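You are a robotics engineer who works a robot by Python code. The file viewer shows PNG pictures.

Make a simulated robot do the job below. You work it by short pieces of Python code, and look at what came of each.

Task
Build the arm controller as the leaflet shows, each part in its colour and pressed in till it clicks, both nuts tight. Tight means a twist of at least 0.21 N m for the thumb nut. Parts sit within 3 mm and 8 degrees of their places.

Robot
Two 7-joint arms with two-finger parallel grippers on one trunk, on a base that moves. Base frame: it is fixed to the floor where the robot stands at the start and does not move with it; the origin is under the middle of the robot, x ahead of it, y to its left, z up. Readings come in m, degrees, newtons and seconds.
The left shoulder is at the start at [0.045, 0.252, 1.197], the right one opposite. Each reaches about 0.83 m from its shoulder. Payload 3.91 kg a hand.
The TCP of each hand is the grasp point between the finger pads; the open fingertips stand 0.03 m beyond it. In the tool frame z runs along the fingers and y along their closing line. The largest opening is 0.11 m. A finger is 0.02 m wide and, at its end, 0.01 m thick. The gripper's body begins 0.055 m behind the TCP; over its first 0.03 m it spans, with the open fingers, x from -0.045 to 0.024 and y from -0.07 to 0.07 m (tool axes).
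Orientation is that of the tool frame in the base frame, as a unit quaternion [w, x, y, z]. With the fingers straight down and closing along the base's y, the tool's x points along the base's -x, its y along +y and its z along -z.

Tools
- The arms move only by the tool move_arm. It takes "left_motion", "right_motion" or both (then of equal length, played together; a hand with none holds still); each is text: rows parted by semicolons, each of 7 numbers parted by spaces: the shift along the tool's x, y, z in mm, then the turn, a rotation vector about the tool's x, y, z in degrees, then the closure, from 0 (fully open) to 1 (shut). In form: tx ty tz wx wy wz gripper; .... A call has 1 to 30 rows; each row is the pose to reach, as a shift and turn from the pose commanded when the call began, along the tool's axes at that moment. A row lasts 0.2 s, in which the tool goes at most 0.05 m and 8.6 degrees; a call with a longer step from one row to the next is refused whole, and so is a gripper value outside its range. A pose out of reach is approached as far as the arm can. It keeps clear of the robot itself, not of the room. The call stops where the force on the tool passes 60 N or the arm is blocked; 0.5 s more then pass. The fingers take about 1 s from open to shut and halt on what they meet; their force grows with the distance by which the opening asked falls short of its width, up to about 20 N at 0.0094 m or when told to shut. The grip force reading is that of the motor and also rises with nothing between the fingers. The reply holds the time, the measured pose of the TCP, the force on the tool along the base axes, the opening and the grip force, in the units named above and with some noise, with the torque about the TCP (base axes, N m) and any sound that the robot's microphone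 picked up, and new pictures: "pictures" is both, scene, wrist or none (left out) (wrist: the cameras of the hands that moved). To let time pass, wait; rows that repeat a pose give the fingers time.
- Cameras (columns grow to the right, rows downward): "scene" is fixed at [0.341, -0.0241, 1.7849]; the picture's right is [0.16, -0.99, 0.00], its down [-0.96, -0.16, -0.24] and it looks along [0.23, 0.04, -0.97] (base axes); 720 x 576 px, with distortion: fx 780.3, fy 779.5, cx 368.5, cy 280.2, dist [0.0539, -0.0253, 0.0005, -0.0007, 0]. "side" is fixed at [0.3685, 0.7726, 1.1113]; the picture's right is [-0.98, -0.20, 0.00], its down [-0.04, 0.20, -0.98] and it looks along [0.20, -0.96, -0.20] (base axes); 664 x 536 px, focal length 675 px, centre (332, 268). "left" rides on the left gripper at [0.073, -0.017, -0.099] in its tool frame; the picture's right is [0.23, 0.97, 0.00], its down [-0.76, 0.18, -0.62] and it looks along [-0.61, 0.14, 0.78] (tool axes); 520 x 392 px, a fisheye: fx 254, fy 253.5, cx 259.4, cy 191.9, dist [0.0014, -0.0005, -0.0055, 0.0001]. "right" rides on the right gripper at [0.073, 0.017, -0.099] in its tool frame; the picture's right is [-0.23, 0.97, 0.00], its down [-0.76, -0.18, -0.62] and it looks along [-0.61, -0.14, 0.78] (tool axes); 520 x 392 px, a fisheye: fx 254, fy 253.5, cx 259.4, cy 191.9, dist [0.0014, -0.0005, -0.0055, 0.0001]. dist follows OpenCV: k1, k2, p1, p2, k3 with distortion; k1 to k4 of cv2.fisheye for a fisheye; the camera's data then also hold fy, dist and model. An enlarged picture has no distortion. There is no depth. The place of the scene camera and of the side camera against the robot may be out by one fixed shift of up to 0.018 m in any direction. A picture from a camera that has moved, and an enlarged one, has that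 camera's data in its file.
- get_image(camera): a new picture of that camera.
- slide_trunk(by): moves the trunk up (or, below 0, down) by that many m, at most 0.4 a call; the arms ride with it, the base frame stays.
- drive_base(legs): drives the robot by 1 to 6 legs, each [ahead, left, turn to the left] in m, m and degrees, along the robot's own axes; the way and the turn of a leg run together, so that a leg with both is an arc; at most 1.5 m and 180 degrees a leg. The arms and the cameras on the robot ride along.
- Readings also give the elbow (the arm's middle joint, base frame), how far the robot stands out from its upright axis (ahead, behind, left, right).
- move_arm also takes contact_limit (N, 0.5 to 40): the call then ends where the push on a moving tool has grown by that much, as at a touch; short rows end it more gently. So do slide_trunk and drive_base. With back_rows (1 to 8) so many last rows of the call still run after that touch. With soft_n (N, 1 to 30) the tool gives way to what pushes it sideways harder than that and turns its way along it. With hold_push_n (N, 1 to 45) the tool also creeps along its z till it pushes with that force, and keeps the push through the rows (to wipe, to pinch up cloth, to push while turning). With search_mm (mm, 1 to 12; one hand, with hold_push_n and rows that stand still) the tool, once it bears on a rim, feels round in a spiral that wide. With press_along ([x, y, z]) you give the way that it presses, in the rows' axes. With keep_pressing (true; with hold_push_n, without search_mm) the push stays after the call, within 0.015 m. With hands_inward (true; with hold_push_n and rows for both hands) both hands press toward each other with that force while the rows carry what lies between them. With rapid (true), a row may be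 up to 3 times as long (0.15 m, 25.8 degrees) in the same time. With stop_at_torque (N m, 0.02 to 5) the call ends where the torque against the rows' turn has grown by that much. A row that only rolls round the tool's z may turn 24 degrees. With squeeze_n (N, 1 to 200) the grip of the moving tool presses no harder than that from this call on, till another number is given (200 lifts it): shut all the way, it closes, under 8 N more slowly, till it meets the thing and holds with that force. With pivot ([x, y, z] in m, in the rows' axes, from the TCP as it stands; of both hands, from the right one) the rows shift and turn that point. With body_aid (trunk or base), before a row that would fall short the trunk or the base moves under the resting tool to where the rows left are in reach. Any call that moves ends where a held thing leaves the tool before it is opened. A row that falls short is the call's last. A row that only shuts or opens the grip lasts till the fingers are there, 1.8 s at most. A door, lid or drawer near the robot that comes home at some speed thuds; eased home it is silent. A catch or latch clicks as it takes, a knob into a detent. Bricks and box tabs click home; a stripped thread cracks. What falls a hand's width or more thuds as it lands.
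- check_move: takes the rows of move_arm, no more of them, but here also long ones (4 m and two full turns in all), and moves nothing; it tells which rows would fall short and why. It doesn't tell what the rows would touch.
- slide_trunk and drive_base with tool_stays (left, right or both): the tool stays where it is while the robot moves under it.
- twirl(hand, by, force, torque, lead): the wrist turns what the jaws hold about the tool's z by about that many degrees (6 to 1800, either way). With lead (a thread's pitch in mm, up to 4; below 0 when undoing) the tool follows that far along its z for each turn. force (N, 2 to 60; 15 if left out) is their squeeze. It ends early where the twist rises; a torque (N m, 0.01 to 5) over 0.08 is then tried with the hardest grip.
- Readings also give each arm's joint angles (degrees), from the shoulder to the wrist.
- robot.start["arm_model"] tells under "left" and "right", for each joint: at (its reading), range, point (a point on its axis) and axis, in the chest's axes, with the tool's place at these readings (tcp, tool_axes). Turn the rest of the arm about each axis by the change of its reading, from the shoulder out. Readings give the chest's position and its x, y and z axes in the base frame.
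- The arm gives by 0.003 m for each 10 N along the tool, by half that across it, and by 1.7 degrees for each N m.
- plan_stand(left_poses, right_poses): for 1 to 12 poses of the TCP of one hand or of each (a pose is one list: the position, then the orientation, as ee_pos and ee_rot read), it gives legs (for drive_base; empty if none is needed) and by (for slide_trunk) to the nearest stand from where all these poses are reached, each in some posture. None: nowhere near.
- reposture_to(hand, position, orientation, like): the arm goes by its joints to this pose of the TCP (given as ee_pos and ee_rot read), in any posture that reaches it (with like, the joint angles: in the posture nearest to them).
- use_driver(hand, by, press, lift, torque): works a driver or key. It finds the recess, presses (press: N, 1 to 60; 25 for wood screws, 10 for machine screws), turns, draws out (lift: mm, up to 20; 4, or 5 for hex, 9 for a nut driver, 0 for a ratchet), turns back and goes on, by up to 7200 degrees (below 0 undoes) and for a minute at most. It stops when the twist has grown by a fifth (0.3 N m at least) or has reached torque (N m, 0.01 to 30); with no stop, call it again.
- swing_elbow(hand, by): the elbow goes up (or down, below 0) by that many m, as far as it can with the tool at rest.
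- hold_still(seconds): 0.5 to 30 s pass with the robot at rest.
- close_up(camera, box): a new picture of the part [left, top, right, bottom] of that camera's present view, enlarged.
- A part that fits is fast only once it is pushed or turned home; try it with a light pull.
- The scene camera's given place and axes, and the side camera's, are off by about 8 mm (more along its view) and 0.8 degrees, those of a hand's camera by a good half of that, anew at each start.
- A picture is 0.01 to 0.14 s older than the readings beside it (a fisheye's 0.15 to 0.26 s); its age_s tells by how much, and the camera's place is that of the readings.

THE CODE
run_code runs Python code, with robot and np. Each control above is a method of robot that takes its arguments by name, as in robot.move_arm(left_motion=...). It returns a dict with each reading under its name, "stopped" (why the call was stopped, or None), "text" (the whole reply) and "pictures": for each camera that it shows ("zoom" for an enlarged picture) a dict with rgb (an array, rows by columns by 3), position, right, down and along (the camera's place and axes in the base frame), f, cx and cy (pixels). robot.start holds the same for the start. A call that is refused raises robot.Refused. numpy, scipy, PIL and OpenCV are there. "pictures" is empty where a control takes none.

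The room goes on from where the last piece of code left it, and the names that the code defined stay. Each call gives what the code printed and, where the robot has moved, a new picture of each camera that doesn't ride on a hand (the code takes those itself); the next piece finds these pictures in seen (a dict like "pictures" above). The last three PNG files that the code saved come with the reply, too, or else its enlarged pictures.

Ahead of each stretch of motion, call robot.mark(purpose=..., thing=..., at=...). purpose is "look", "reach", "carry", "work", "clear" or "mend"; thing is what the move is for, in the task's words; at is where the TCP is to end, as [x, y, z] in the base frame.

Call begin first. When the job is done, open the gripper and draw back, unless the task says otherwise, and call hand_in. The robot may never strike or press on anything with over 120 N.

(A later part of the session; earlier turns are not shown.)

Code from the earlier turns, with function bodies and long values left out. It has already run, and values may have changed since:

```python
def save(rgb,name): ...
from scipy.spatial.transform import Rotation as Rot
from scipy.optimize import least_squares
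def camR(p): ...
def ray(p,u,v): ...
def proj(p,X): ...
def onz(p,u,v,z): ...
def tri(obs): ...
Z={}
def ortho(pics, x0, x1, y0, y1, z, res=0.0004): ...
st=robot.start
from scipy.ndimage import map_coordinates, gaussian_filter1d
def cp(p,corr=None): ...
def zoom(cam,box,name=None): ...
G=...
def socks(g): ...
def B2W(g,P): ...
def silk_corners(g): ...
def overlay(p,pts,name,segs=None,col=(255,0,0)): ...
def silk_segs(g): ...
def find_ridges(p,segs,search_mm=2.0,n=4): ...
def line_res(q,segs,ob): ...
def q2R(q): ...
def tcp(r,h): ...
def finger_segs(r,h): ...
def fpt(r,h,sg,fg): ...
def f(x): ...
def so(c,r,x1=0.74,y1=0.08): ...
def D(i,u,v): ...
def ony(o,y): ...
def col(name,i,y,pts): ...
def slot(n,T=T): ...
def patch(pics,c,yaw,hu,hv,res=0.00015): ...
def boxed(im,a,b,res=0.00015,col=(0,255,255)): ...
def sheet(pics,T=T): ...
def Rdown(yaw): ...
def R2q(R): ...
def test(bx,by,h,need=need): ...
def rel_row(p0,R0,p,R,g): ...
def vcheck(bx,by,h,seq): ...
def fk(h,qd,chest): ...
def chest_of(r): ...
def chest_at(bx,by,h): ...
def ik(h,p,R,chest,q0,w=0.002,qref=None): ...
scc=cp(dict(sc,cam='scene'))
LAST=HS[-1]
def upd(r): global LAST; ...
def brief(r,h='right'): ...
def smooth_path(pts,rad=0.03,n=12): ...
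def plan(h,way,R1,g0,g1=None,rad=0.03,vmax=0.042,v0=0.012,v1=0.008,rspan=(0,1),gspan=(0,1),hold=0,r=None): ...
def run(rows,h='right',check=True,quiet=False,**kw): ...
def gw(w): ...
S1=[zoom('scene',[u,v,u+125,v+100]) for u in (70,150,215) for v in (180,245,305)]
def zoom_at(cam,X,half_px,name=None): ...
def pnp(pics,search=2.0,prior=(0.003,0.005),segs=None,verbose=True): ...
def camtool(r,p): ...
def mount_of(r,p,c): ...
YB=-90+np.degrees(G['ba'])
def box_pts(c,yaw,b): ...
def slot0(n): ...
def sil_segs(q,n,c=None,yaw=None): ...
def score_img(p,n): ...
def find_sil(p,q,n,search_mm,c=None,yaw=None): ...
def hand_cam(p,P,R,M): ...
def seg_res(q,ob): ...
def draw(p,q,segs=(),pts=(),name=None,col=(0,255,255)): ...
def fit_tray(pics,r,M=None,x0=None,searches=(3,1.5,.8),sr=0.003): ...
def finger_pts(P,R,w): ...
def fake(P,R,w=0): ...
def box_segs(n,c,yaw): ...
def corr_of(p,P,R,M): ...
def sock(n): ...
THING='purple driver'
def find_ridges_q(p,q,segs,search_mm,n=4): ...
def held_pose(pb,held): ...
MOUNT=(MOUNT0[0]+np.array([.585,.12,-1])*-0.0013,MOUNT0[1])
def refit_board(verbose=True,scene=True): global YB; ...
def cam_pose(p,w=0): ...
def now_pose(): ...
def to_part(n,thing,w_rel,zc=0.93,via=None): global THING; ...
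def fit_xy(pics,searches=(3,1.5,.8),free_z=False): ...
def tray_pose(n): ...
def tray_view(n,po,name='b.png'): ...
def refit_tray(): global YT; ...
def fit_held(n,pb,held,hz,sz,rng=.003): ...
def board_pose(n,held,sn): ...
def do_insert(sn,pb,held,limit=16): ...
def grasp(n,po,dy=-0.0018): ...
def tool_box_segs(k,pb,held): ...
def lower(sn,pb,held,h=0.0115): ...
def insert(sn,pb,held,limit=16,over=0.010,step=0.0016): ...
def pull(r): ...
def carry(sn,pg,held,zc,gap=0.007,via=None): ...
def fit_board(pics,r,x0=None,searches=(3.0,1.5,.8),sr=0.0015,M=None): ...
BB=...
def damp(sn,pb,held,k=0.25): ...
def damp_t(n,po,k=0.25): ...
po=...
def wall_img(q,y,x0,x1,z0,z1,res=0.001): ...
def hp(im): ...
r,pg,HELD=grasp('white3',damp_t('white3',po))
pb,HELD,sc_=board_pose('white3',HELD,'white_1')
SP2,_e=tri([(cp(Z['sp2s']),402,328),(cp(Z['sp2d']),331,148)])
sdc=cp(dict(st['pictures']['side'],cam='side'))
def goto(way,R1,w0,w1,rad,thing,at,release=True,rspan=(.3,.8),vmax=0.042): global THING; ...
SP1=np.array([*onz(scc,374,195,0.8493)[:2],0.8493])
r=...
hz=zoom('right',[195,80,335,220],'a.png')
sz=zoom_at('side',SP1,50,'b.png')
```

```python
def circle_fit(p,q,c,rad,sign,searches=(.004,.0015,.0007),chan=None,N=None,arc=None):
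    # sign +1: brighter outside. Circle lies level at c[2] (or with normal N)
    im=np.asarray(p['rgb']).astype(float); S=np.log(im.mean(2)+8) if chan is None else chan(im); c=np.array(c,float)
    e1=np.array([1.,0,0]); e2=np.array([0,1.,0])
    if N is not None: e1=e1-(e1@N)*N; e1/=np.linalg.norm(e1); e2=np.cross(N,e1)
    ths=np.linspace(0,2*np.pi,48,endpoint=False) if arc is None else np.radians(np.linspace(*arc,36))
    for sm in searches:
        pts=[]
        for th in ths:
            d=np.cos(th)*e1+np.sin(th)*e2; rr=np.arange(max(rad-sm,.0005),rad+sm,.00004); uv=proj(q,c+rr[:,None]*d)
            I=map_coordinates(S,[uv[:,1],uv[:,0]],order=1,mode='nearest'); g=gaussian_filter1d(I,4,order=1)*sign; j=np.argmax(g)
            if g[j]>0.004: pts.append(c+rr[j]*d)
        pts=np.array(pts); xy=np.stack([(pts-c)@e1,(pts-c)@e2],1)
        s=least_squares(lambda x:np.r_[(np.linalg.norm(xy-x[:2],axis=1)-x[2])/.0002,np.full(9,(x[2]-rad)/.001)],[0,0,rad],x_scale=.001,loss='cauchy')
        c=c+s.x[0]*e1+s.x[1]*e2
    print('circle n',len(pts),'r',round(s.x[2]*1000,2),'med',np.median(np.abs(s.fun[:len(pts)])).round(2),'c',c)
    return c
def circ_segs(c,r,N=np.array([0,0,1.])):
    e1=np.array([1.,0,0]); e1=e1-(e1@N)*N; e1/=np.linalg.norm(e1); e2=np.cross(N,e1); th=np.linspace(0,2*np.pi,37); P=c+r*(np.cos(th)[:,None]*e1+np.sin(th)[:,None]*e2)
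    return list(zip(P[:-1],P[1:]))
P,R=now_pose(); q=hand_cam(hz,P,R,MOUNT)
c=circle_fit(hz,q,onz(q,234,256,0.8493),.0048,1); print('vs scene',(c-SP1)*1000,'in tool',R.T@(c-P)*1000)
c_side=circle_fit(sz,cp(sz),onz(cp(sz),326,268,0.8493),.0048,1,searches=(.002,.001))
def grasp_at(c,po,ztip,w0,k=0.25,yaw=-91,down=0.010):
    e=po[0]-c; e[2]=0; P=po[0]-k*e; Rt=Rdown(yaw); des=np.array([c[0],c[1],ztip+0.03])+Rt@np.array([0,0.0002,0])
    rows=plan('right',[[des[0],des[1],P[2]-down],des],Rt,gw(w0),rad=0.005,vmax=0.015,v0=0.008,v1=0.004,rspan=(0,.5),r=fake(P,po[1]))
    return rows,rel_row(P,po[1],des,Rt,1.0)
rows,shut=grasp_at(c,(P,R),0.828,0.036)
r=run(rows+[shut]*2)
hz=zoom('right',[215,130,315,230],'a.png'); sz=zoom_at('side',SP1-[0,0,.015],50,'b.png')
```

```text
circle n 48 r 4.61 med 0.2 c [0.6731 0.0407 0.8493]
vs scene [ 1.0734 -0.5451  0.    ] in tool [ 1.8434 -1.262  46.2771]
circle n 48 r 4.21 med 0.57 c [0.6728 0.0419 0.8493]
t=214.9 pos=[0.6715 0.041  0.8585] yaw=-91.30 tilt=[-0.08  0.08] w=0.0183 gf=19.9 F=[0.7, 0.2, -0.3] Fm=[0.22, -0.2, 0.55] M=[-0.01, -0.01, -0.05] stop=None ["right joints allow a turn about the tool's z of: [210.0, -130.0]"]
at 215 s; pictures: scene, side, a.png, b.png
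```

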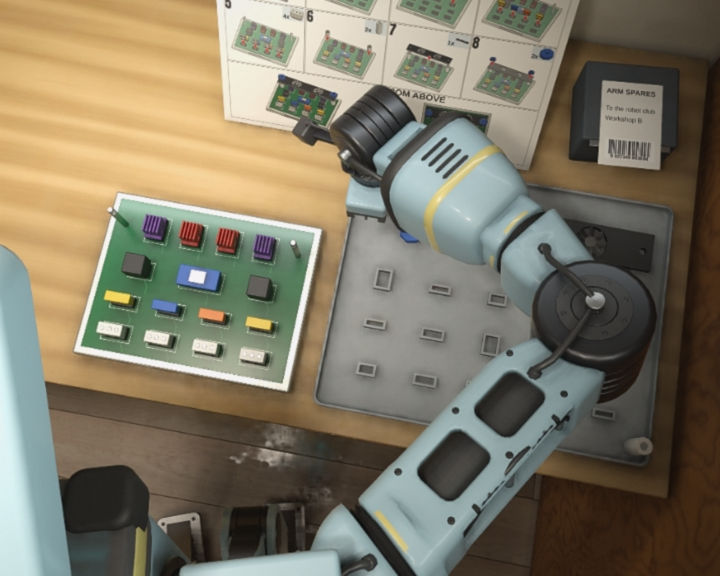

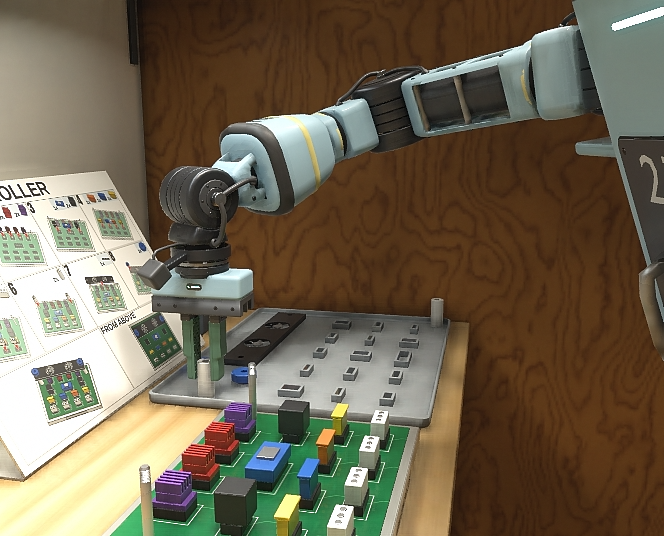

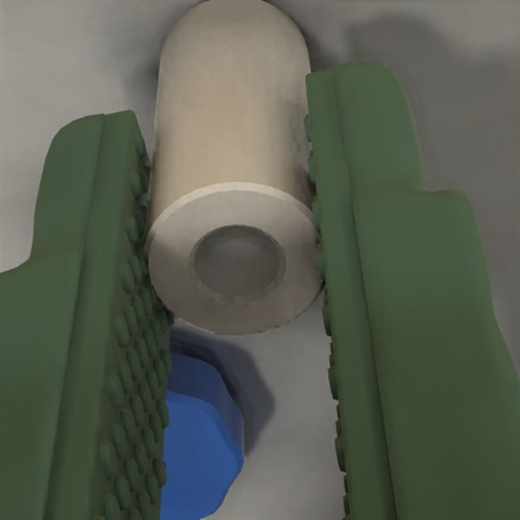

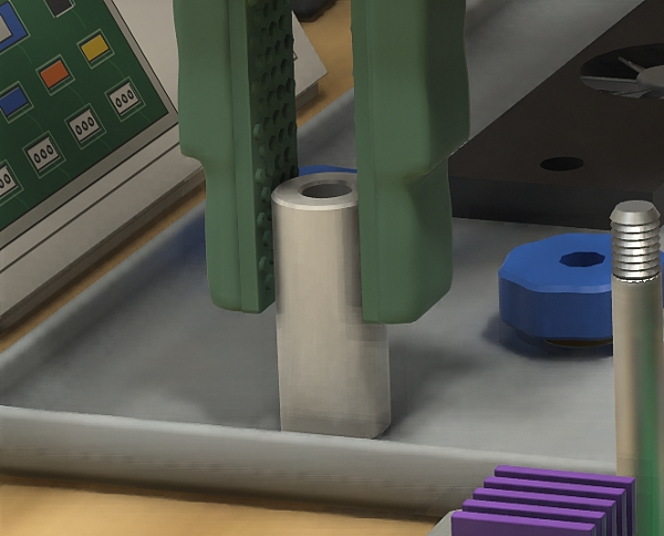

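```python
P,R=now_pose(); q=hand_cam(hz,P,R,MOUNT)
c=circle_fit(hz,q,onz(q,238,262,0.8493),.0046,1,searches=(.0012,.0007)); HT=R.T@(c-P); print('top in tool',HT*1000)
LSP=0.0456
def stud(s): return B2W(G,[.065,.115*s,0.0623])[0]
print('stud L from scene (old board pose)',onz(cp(S1[0]),227,171,0.882),stud(1))
def carry_to(des,pg,zc,at,rad0,R1=None,via=None):
    P=pg[0]; robot.mark(purpose='carry',thing=THING,at=[float(v) for v in at]); R1=Rdown(YB) if R1 is None else R1
    way=[[P[0],P[1],zc]]+(via or [])+[[des[0],des[1],zc],des]
    return run(plan('right',way,R1,1.0,rad=[rad0]+[0.05]*len(via or [])+[0.02],vmax=0.04,v0=0.006,v1=0.004,rspan=(.3,.8),hold=3,r=fake(*pg)))
HB=HT+[0,0,LSP]; des=stud(1)+[0,0,0.007]-Rdown(YB)@HB
r=carry_to(des,(P,R),des[2]+0.012,stud(1)-[0,0,.0623]-Rdown(YB)@HB,0.06)
pics=[zoom('right',b) for b in BB]; x,pb,obs=fit_board(pics,cam_pose(pics[0]))
hz=zoom('right',[210,110,320,230]); sz=zoom_at('side',stud(1)+[0,0,.022],62)
def spacer_segs(pb,HT):
    N=-pb[1][:,2]; ct=pb[0]+pb[1]@HT; return circ_segs(ct,.0102,N)+circ_segs(ct,.0046,N)+circ_segs(ct-N*LSP,.0102,N)
print('bottom - stud',(pb[0]+pb[1]@HB-stud(1))*1000)
draw(hz,hand_cam(hz,*pb,MOUNT),spacer_segs(pb,HT)+circ_segs(stud(1),.003),name='a.png'); draw(sz,cp(sz),spacer_segs(pb,HT)+circ_segs(stud(1),.003),name='b.png');
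```

```text
circle n 47 r 4.66 med 0.3 c [0.6731 0.0422 0.8493]
top in tool [0.0872 0.0684 8.4552]
stud L from scene (old board pose) [0.5895 0.3581 0.882 ] [0.5896 0.3573 0.882 ]
t=218.4 pos=[0.589  0.3579 0.9451] yaw=-91.30 tilt=[-0.08  0.08] w=0.0183 gf=20.2 F=[-0.1, -0.9, -1.0] Fm=[0.15, -0.28, -0.29] M=[0.02, 0.02, -0.03] stop=None ["right joints allow a turn about the tool's z of: [170.0, -170.0]"]
board fit n 78 med 0.15 fit-cam mm [-0.37  0.29  0.31] deg [ 0.03 -0.01 -0.04]
bottom - stud [-0.8862  0.5054  9.2495]
at 218 s; pictures: scene, side, a.png, b.png
```

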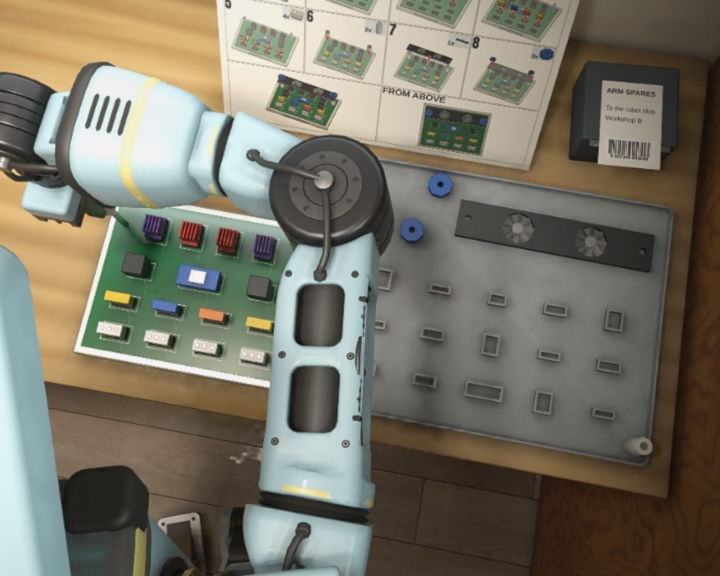

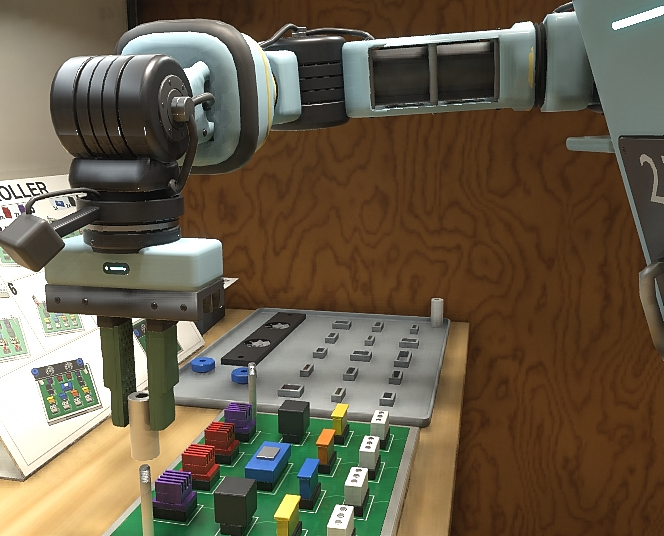

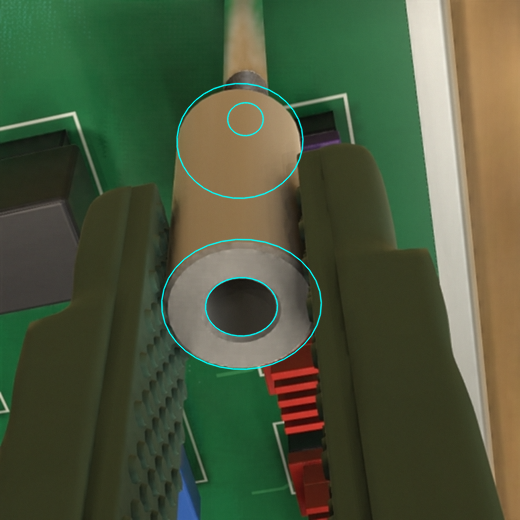

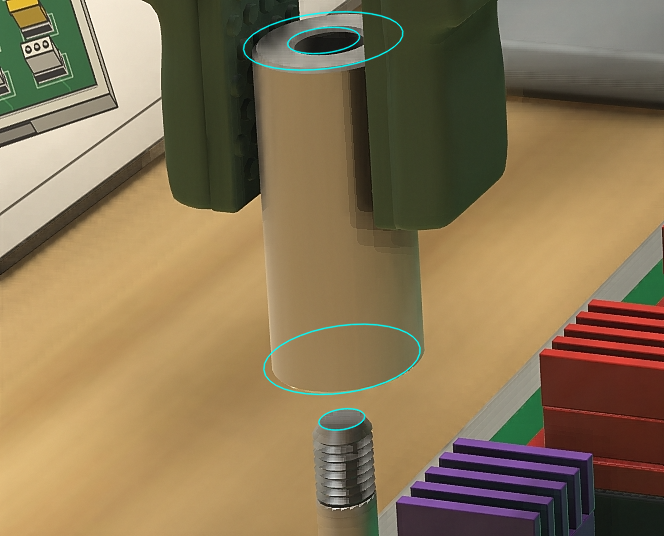

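```python
def slide_on(pb,err,height,depth,limit=6,R1=None,over=0.003,entry=0.006):
    # err: where the bore stands against the stud (m); height: over the stud's tip; depth: from the tip down to the seat
    R1=Rdown(YB) if R1 is None else R1; top=pb[0]-np.array([err[0],err[1],height])
    zs=list(np.linspace(height,0.001,max(2,int(np.ceil(height/0.004))+1))[1:])+list(np.arange(-0.001,-entry,-0.002))
    z=zs[-1]; n=int(np.ceil((depth-0.003+z)/0.005)); zs+=list(np.linspace(z,-depth+0.003,n+1)[1:]) if n>0 else []
    zs+=list(np.arange(zs[-1]-0.002,-depth-over-1e-6,-0.002))
    robot.mark(purpose='carry',thing=THING,at=[float(v) for v in top-[0,0,depth]])
    z0=LAST['right_ee_pos'][2]; r=run([rel_row(*pb,top+[0,0,z],R1,1.0) for z in zs],check=False,contact_limit=limit)
    print('above seat mm',round((height+depth-(z0-r['right_ee_pos'][2]))*1000,1)); return r
r=slide_on(pb,[-0.0012,0.0001],0.00925,0.0623)
zoom_at('side',stud(1)-[0,0,.02],62,'a.png');
```

```text
t=223.1 pos=[0.5897 0.3568 0.874 ] yaw=-91.30 tilt=[-0.08  0.08] w=0.0183 gf=20.4 F=[0.9, 0.0, 0.6] Fm=None M=[0.01, -0.03, 0.01] stop=stopped in row 20 (right hand): the force on the tool changed by as much as was asked; the commanded pose now lies on the row's line, as far along as the tool got ["right joints allow a turn about the tool's z of: [180.0, -170.0]", "stopped in row 20 (right hand): the force on the tool changed by as much as was asked; the commanded pose now lies on the row's line, as far along as the tool got"]
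above seat mm 0.4
at 223 s; pictures: scene, side, a.png
```

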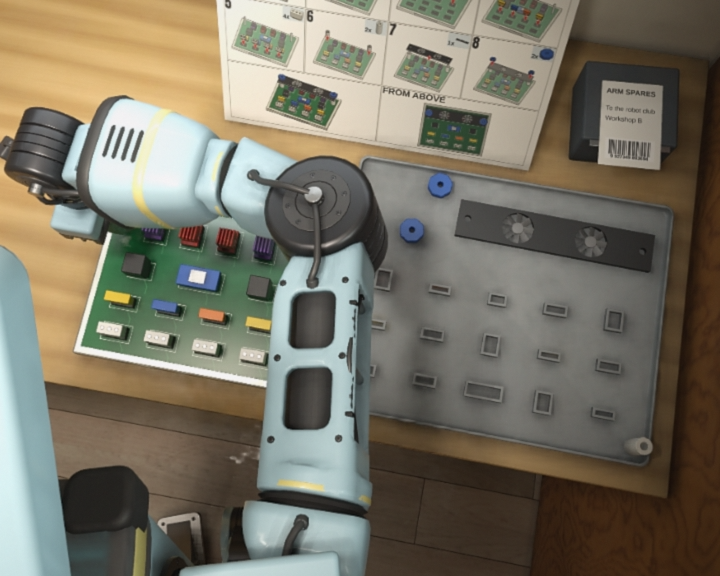

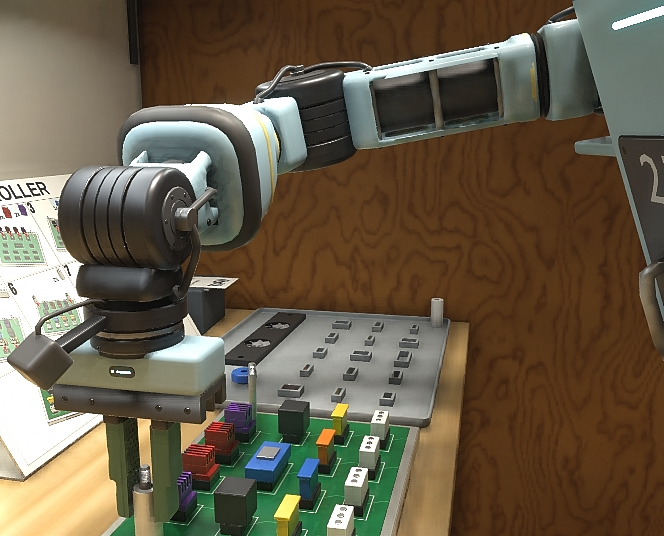

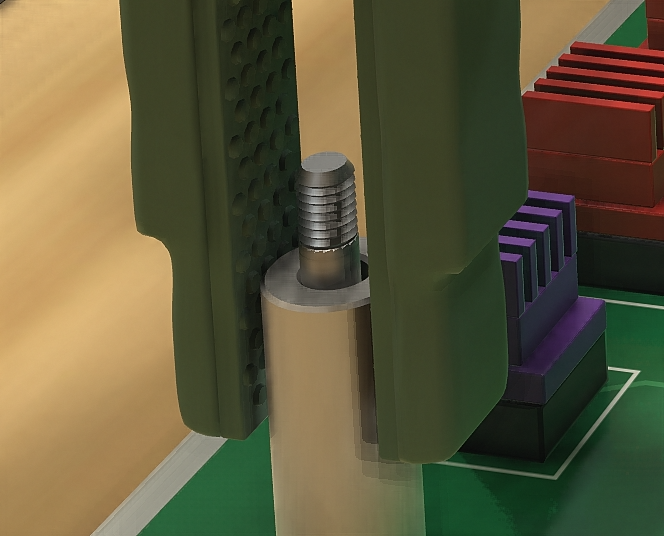

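```python
r=goto([[0,0,0.935],[0.43,-0.24,0.93],[SP2[0],SP2[1]+0.002,0.925],[SP2[0],SP2[1]+0.002,0.896]],Rdown(-91),0.030,0.036,[0.018,0.05,0.025],'spacer',[SP2[0],SP2[1],0.857])
print(r['right_elbow'],r['right_joint angles'])
hz=zoom('right',[195,80,335,220],'a.png'); sz=zoom_at('side',SP2,50,'b.png')
```

```text
t=228.7 pos=[ 0.4137 -0.3248  0.8964] yaw=-91.30 tilt=[-0.24  0.08] w=0.0356 gf=0.1 F=[0.7, 0.2, -0.3] Fm=[-0.19, -0.08, -0.04] M=[0.0, 0.02, 0.0] stop=None ["right joints allow a turn about the tool's z of: [260.0, -80.0]", 'the right forearm leant on something, up to 7 N']
[0.1263, -0.2972, 1.1982] [106.3, 124.7, -107.1, 109.4, -94.5, 69.9, -88.5]
at 229 s; pictures: scene, side, a.png, b.png
```

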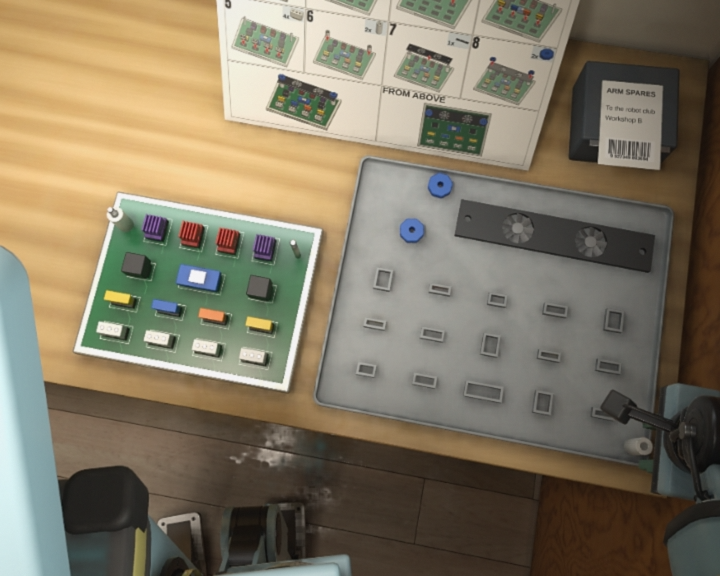

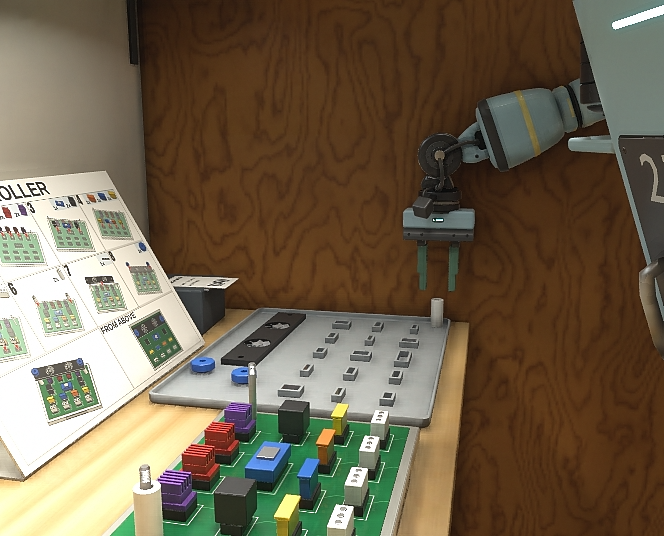

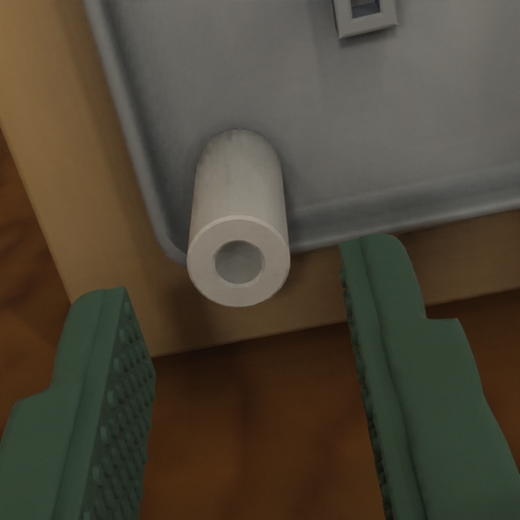

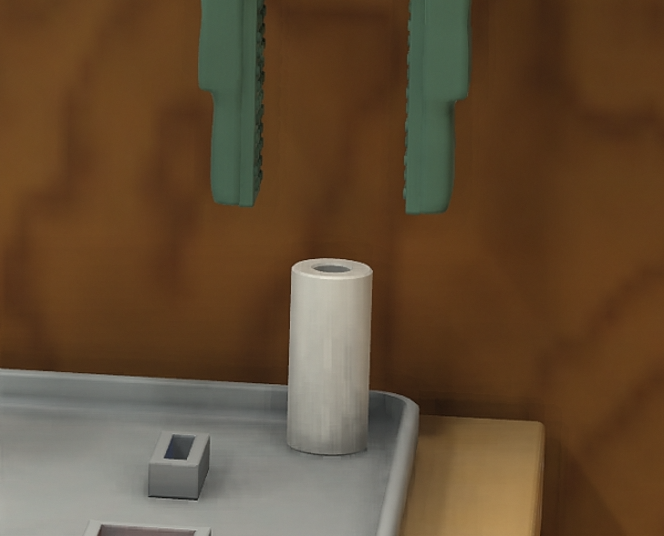

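```python
P,R=now_pose(); q=hand_cam(hz,P,R,MOUNT)
c=circle_fit(hz,q,onz(q,239,262,0.8493),.0046,1,searches=(.0015,.0007)); print('vs scene',(c-SP2)*1000,'in tool',R.T@(c-P)*1000)
TILT=Rot.from_euler('x',-6,degrees=True).as_matrix(); Rt=TILT@Rdown(-91)
grip_mid=np.array([c[0],c[1]+0.0008,0.8385]); des=grip_mid-Rt@np.array([0,-0.0002,0.0195])
robot.mark(purpose='reach',thing='spacer',at=[float(v) for v in des])
rows=plan('right',[[des[0],des[1]+0.001,P[2]-0.008],des],Rt,gw(0.036),rad=0.005,vmax=0.012,v0=0.005,v1=0.004,rspan=(0,.35),r=fake(P,R))
rows+=[rel_row(P,R,des,Rt,1.0)]*2
r=run(rows); print(r['right_elbow'])
hz=zoom('right',[215,125,315,225],'a.png'); sz=zoom_at('side',SP2-[0,0,.015],50,'b.png')
```

```text
circle n 48 r 4.67 med 0.24 c [ 0.4126 -0.3219  0.8493]
vs scene [-0.7798  2.535   0.1447] in tool [-0.6173 -0.7711 48.0966]
t=230.6 pos=[ 0.4119 -0.3224  0.8585] yaw=-90.83 tilt=[ 0.2  -6.07] w=0.0186 gf=20.1 F=[0.9, -0.1, 0.2] Fm=[0.12, 0.09, 0.01] M=[-0.02, 0.03, 0.04] stop=None ["right joints allow a turn about the tool's z of: [270.0, -90.0]"]
[0.1389, -0.2976, 1.1929]
at 231 s; pictures: scene, side, a.png, b.png
```

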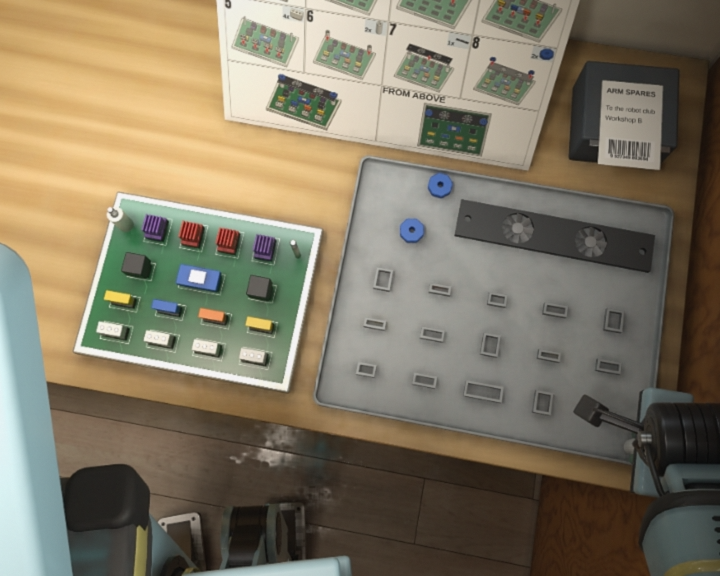

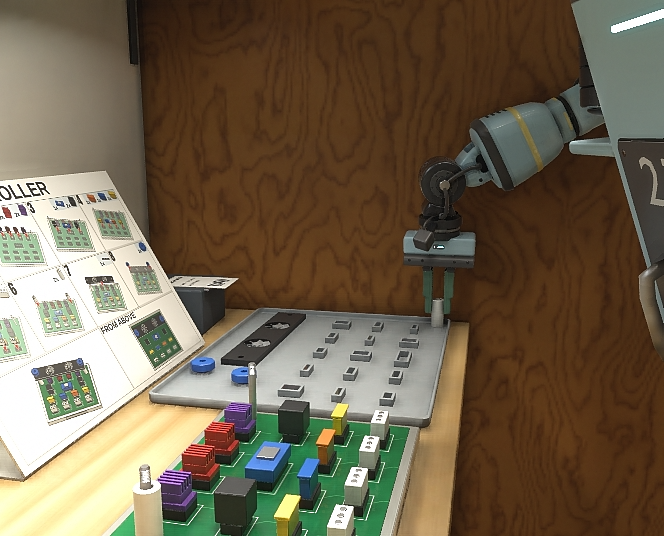

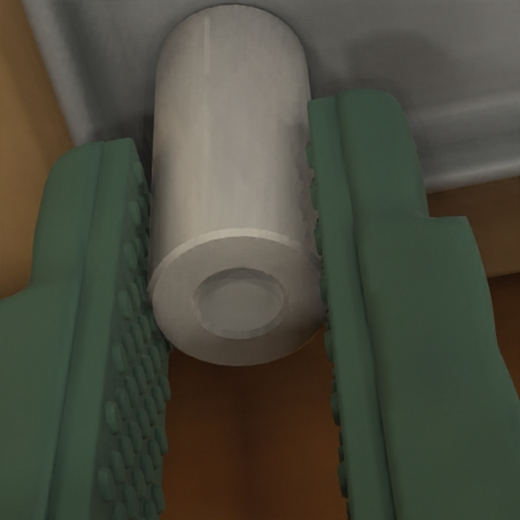

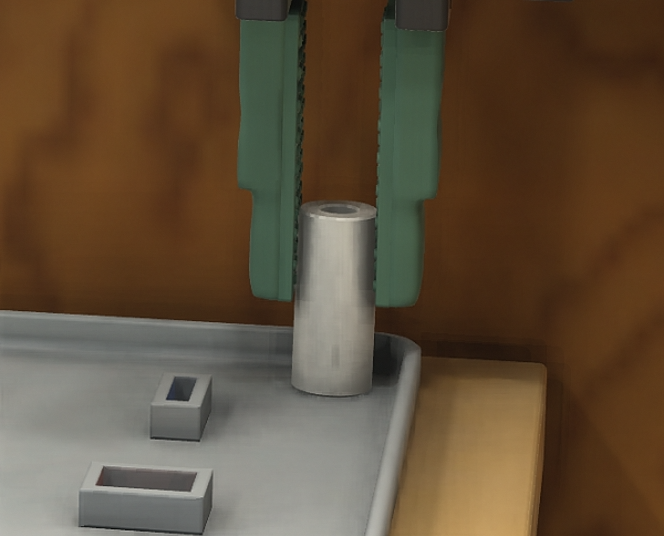

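```python
P,R=now_pose(); q=hand_cam(hz,P,R,MOUNT)
c=circle_fit(hz,q,onz(q,241,303,0.8493),.0050,1,searches=(.0012,.0007)); HT=R.T@(c-P); AX=R.T@np.array([0,0,-1.]); print('top in tool',HT*1000,AX)
def spacer_segs(pb,HT,AX):
    N=-pb[1]@AX; ct=pb[0]+pb[1]@HT; return circ_segs(ct,.0100,N)+circ_segs(ct,.0047,N)+circ_segs(ct-N*(LSP-.0005),.0100,N)
draw(hz,q,spacer_segs((P,R),HT,AX),name='c.png')
HB=HT+AX*LSP; R1=R.copy(); des=stud(-1)+[0,0,0.008]-R1@HB
robot.mark(purpose='carry',thing='spacer',at=[float(v) for v in stud(-1)-[0,0,.0623]-R1@HB])
way=[[P[0],P[1]+0.008,0.90],[0.50,-0.10,des[2]+0.01],[des[0],des[1],des[2]+0.012],des]
r=run(plan('right',way,R1,1.0,rad=[0.025,0.1,0.02],vmax=0.04,v0=0.006,v1=0.004,hold=3,r=fake(P,R)))
pics=[zoom('right',b) for b in BB]; x,pb,obs=fit_board(pics,cam_pose(pics[0]))
hz=zoom('right',[210,110,320,230]); sz=zoom_at('side',stud(-1)+[0,0,.022],50)
print('bottom - stud',(pb[0]+pb[1]@HB-stud(-1))*1000,'axis',np.degrees((pb[1]@AX)[:2]))
draw(hz,hand_cam(hz,*pb,MOUNT),spacer_segs(pb,HT,AX)+circ_segs(stud(-1),.003),name='a.png'); draw(sz,cp(sz),spacer_segs(pb,HT,AX)+circ_segs(stud(-1),.003),name='b.png');
```

```text
circle n 28 r 4.9 med 0.56 c [ 0.4112 -0.3234  0.8493]
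top in tool [-2.2633 -0.0933  9.1451] [ 0.105  -0.0066  0.9945]
t=234.7 pos=[0.5837 0.1293 0.9427] yaw=-90.83 tilt=[ 0.28 -6.15] w=0.0186 gf=20.1 F=[-0.2, -0.1, -0.3] Fm=[0.04, 0.12, -0.05] M=[0.01, 0.05, -0.01] stop=None ["right joints allow a turn about the tool's z of: [180.0, -160.0]"]
board fit n 171 med 0.21 fit-cam mm [0.52 0.79 0.3 ] deg [ 0.06 -0.05 -0.03]
bottom - stud [-0.2208  0.7704  6.9846] axis [ 0.0174 -0.1829]
at 235 s; pictures: scene, side, c.png, a.png, b.png
```

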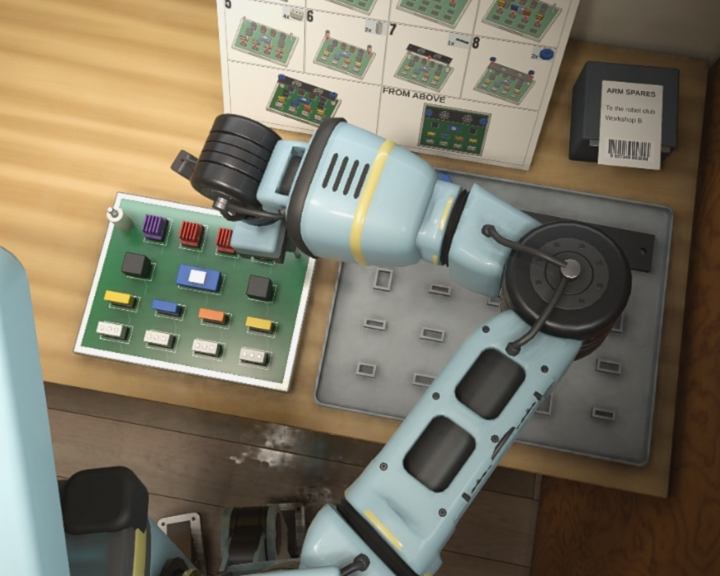

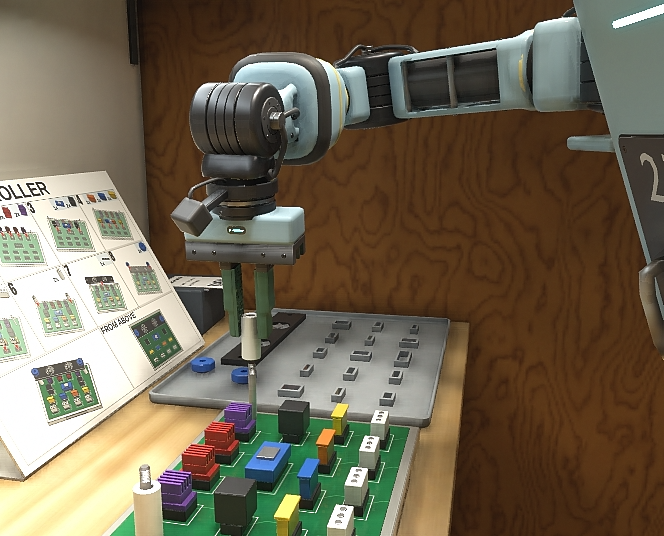

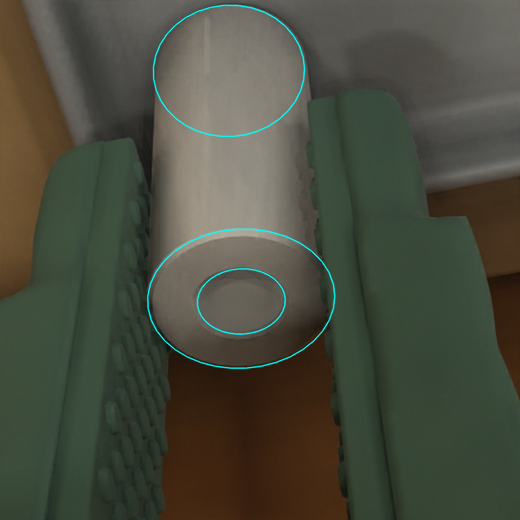

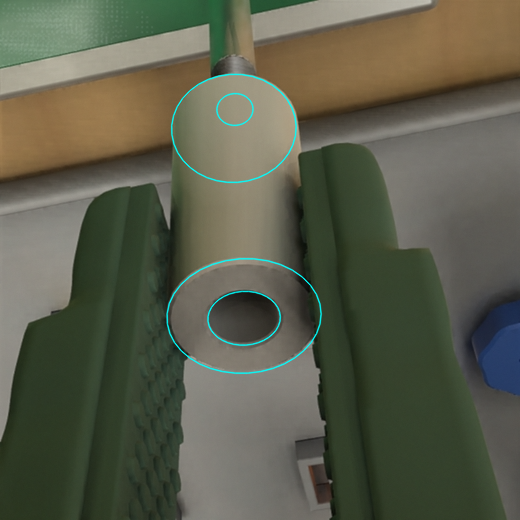

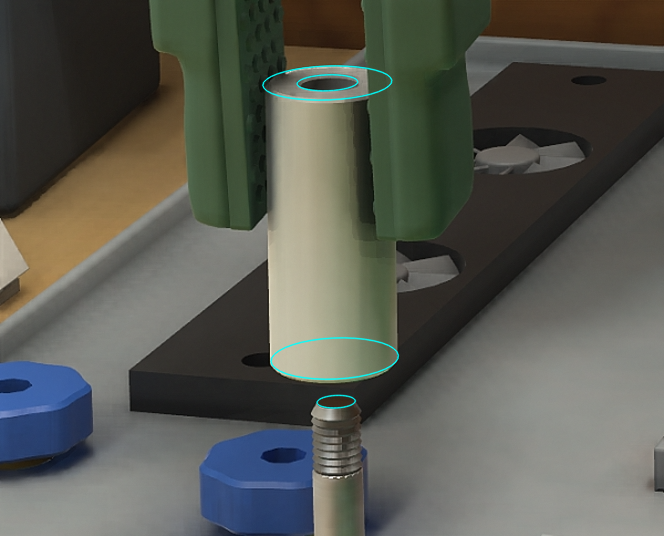

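```python
r=slide_on(pb,[0.0,0.0005],0.0068,0.0623,R1=pb[1])
zoom_at('side',stud(-1)-[0,0,.025],62,'a.png')
Z['bars1']=zoom('scene',[440,180,560,276],'b.png'); Z['bars2']=zoom('scene',[555,200,675,296],'c.png')
```

```text
t=239.2 pos=[0.5843 0.1283 0.8748] yaw=-90.83 tilt=[ 0.28 -6.15] w=0.0186 gf=19.9 F=[0.4, -0.1, 0.1] Fm=None M=[-0.01, 0.03, 0.0] stop=stopped in row 19 (right hand): the force on the tool changed by as much as was asked; the commanded pose now lies on the row's line, as far along as the tool got ["right joints allow a turn about the tool's z of: [180.0, -160.0]", "stopped in row 19 (right hand): the force on the tool changed by as much as was asked; the commanded pose now lies on the row's line, as far along as the tool got"]
above seat mm 1.2
at 239 s; pictures: scene, side, a.png, b.png, c.png
```

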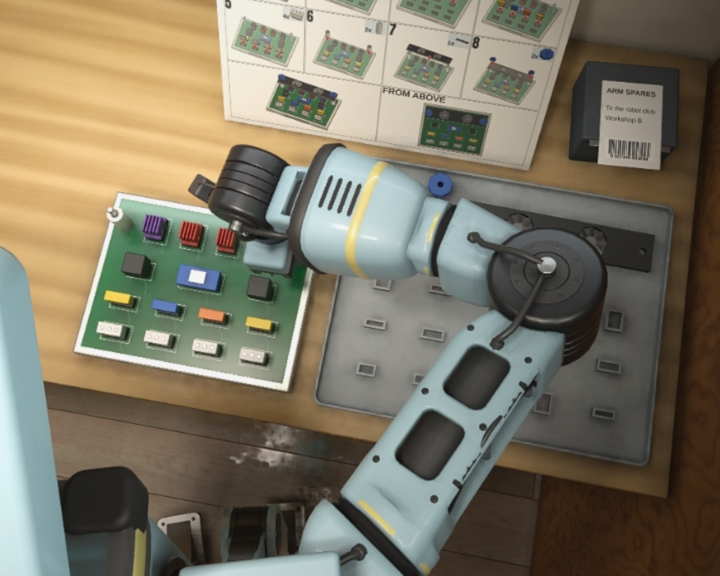

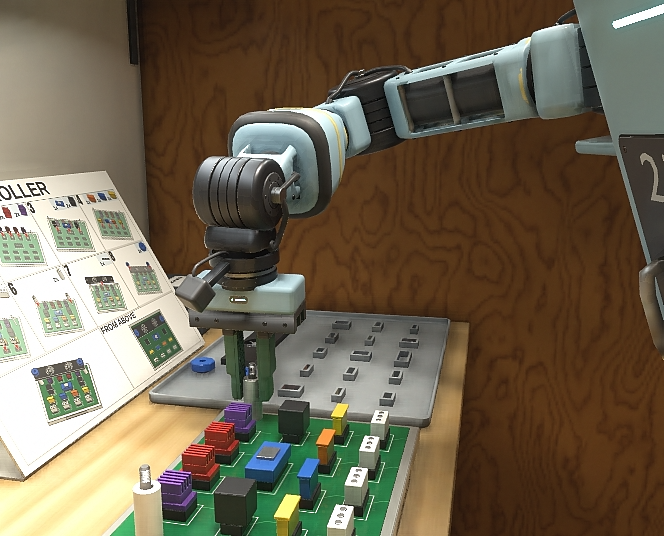

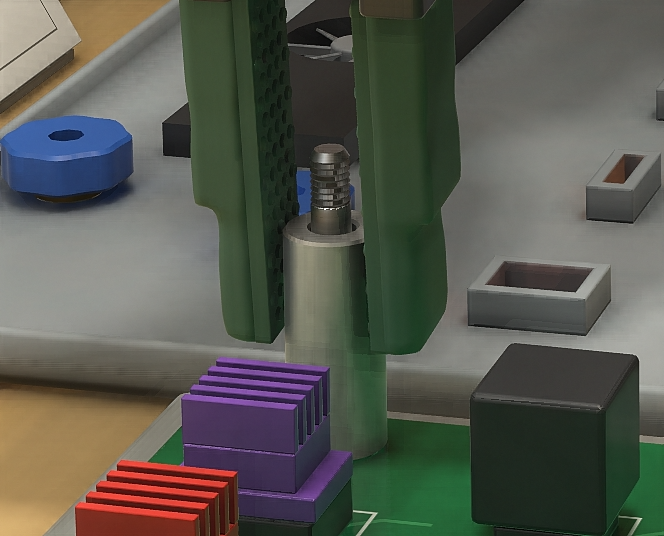

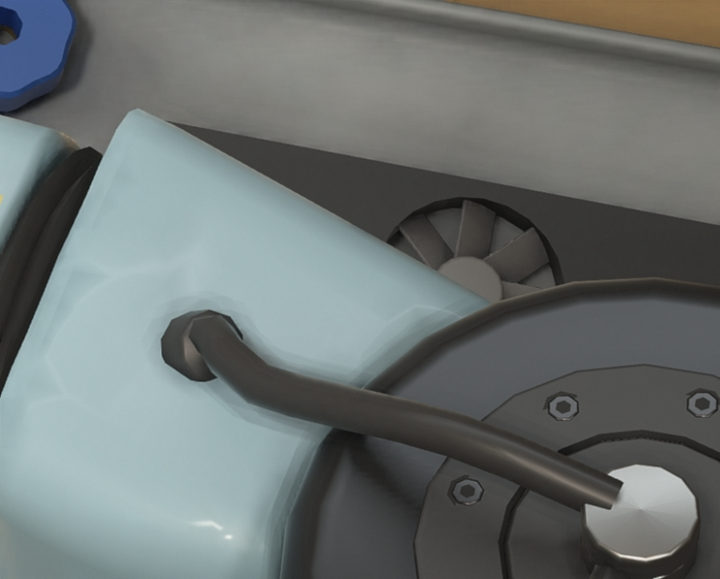

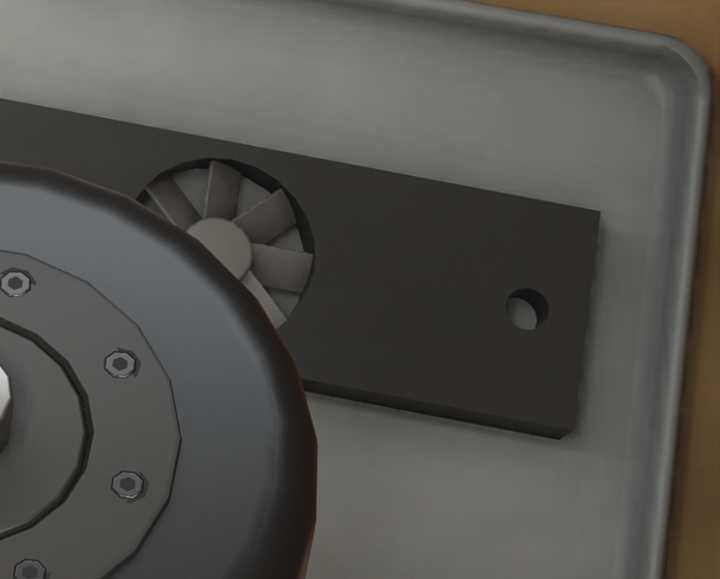

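```python
ZB=0.8124
h2=circle_fit(Z['bars2'],cp(Z['bars2']),onz(cp(Z['bars2']),527,309,ZB),.0047,1,searches=(.001,.0006),arc=(-170,40))
print('hole2 by hand',onz(cp(Z['bars2']),527,309,ZB),'corners',onz(cp(Z['bars2']),600,211,ZB),onz(cp(Z['bars2']),573,429,ZB),'edge',onz(cp(Z['bars1']),180,123,ZB))
a,b=onz(cp(Z['bars1']),180,123,ZB),onz(cp(Z['bars2']),600,211,ZB); BYAW=np.degrees(np.arctan2(-(a-b)[0],(a-b)[1])); print('bar yaw',BYAW)
ub=np.array([-np.sin(np.radians(BYAW)),np.cos(np.radians(BYAW)),0]); BC=onz(cp(Z['bars2']),527,309,ZB)+ub*0.115; print(BC)
r=goto([[0,0,0.93],[BC[0],BC[1],0.92],[BC[0],BC[1],0.856]],Rdown(-90+BYAW),0.030,0.066,[0.012,0.05],'fan bar',[BC[0],BC[1],0.8355])
hz=zoom('right',[170,20,380,250],'a.png'); sz=zoom_at('side',BC+[0,0,.005],60,'b.png')
```

```text
circle n 33 r 4.59 med 0.05 c [ 0.6642 -0.3146  0.8124]
hole2 by hand [ 0.664  -0.3147  0.8124] corners [ 0.6886 -0.3285  0.8124] [ 0.6388 -0.3267  0.8124] edge [ 0.6976 -0.0839  0.8124]
bar yaw -2.1058967716445074
[ 0.6682 -0.1998  0.8124]
t=243.2 pos=[ 0.6711 -0.2008  0.8584] yaw=-92.11 tilt=[ 0.08 -0.24] w=0.0661 gf=0.1 F=[-0.2, 0.1, 0.2] Fm=[0.33, 0.02, -0.19] M=[0.0, 0.01, -0.02] stop=None ["right joints allow a turn about the tool's z of: [240.0, -100.0]"]
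at 243 s; pictures: scene, side, a.png, b.png
```

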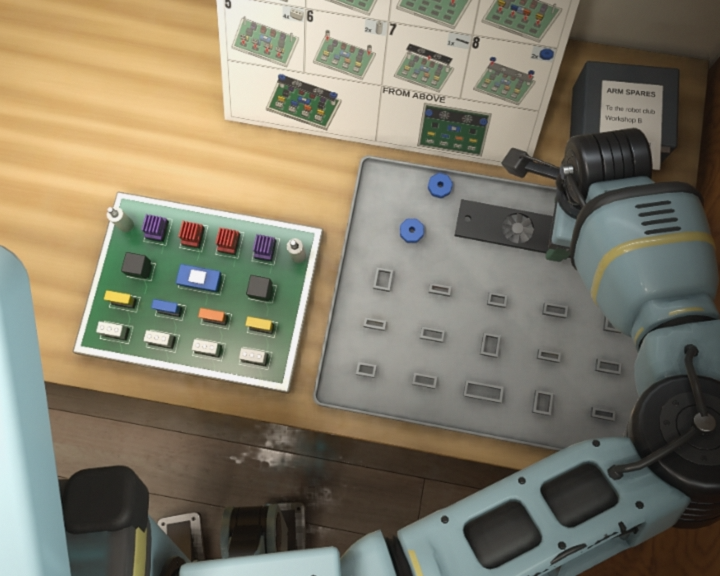

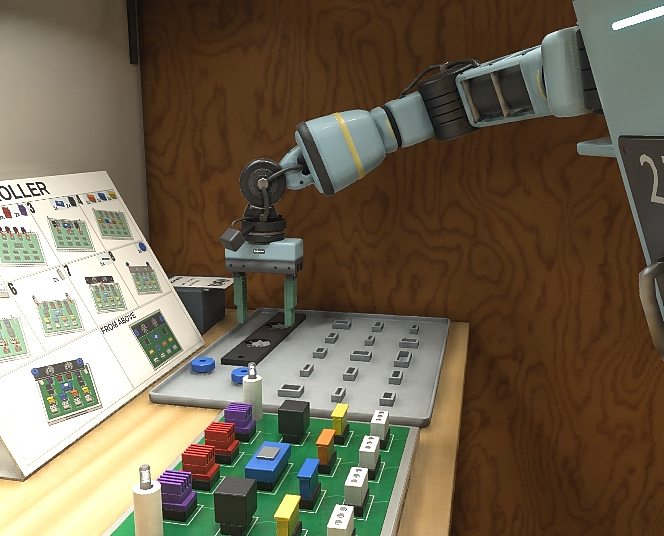

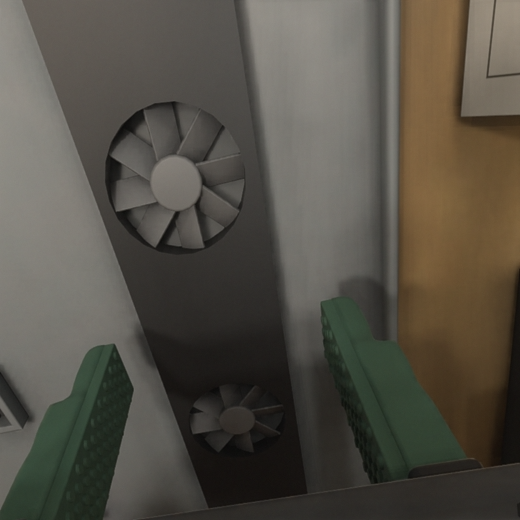

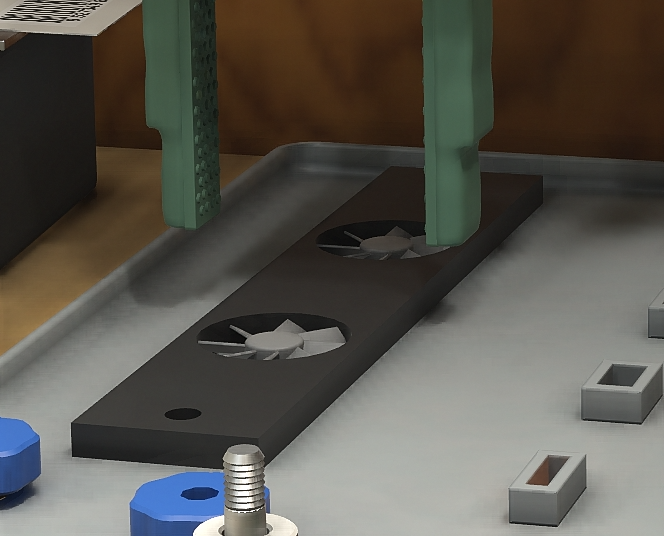

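```python
ps=zoom('scene',[445,190,555,278]); h1=circle_fit(ps,cp(ps),BC+ub*0.115,.0046,1,searches=(.001,.0006),arc=(-60,150))
f1=circle_fit(ps,cp(ps),BC+ub*0.048,.0203,1,searches=(.001,.0006),arc=(-70,70))
print('hole spacing',np.linalg.norm(h1-h2)); BC=(h1+h2)/2; ub=(h1-h2)/np.linalg.norm(h1-h2); BYAW=np.degrees(np.arctan2(-ub[0],ub[1])); print(BC,BYAW,'fan at',(f1-BC)@ub)
HH=np.linalg.norm(h1-h2)/2
def bar_local():
    S=[]; c=[[.025,.128],[.025,-.128],[-.025,-.128],[-.025,.128]]
    for i in range(4):
        S.append((np.r_[c[i],0],np.r_[c[(i+1)%4],0]))
    S+=[(np.r_[c[0],-.0088],np.r_[c[3],-.0088]),(np.r_[c[2],-.0088],np.r_[c[3],-.0088])]
    for y,rr in((.048,.0203),(-.048,.0203),(HH,.0046),(-HH,.0046)): S+=circ_segs(np.array([0,y,0.]),rr)
    return S
def bar_segs(C,Rb): return [(C+Rb@a,C+Rb@b) for a,b in bar_local()]
RBAR=Rot.from_euler('z',BYAW,degrees=True).as_matrix()
P,R=now_pose()
draw(hz,hand_cam(hz,P,R,MOUNT),bar_segs(BC,RBAR),name='a.png'); draw(sz,cp(sz),bar_segs(BC,RBAR)+finger_pts(P,R,r['right_width']),name='b.png'); draw(ps,cp(ps),bar_segs(BC,RBAR),name='c.png')
print(P,R.T@(BC-P)*1000)
```

```text
circle n 36 r 4.64 med 0.02 c [ 0.6725 -0.0843  0.8124]
circle n 35 r 20.64 med 0.1 c [ 0.6703 -0.1514  0.8124]
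hole spacing 0.23053051383662557
[ 0.6684 -0.1994  0.8124] -2.069844179822644 fan at 0.048095884917239505
[ 0.6712 -0.198   0.8589] [-1.4588 -2.923  46.4845]
at 243 s; pictures: a.png, b.png, c.png
```

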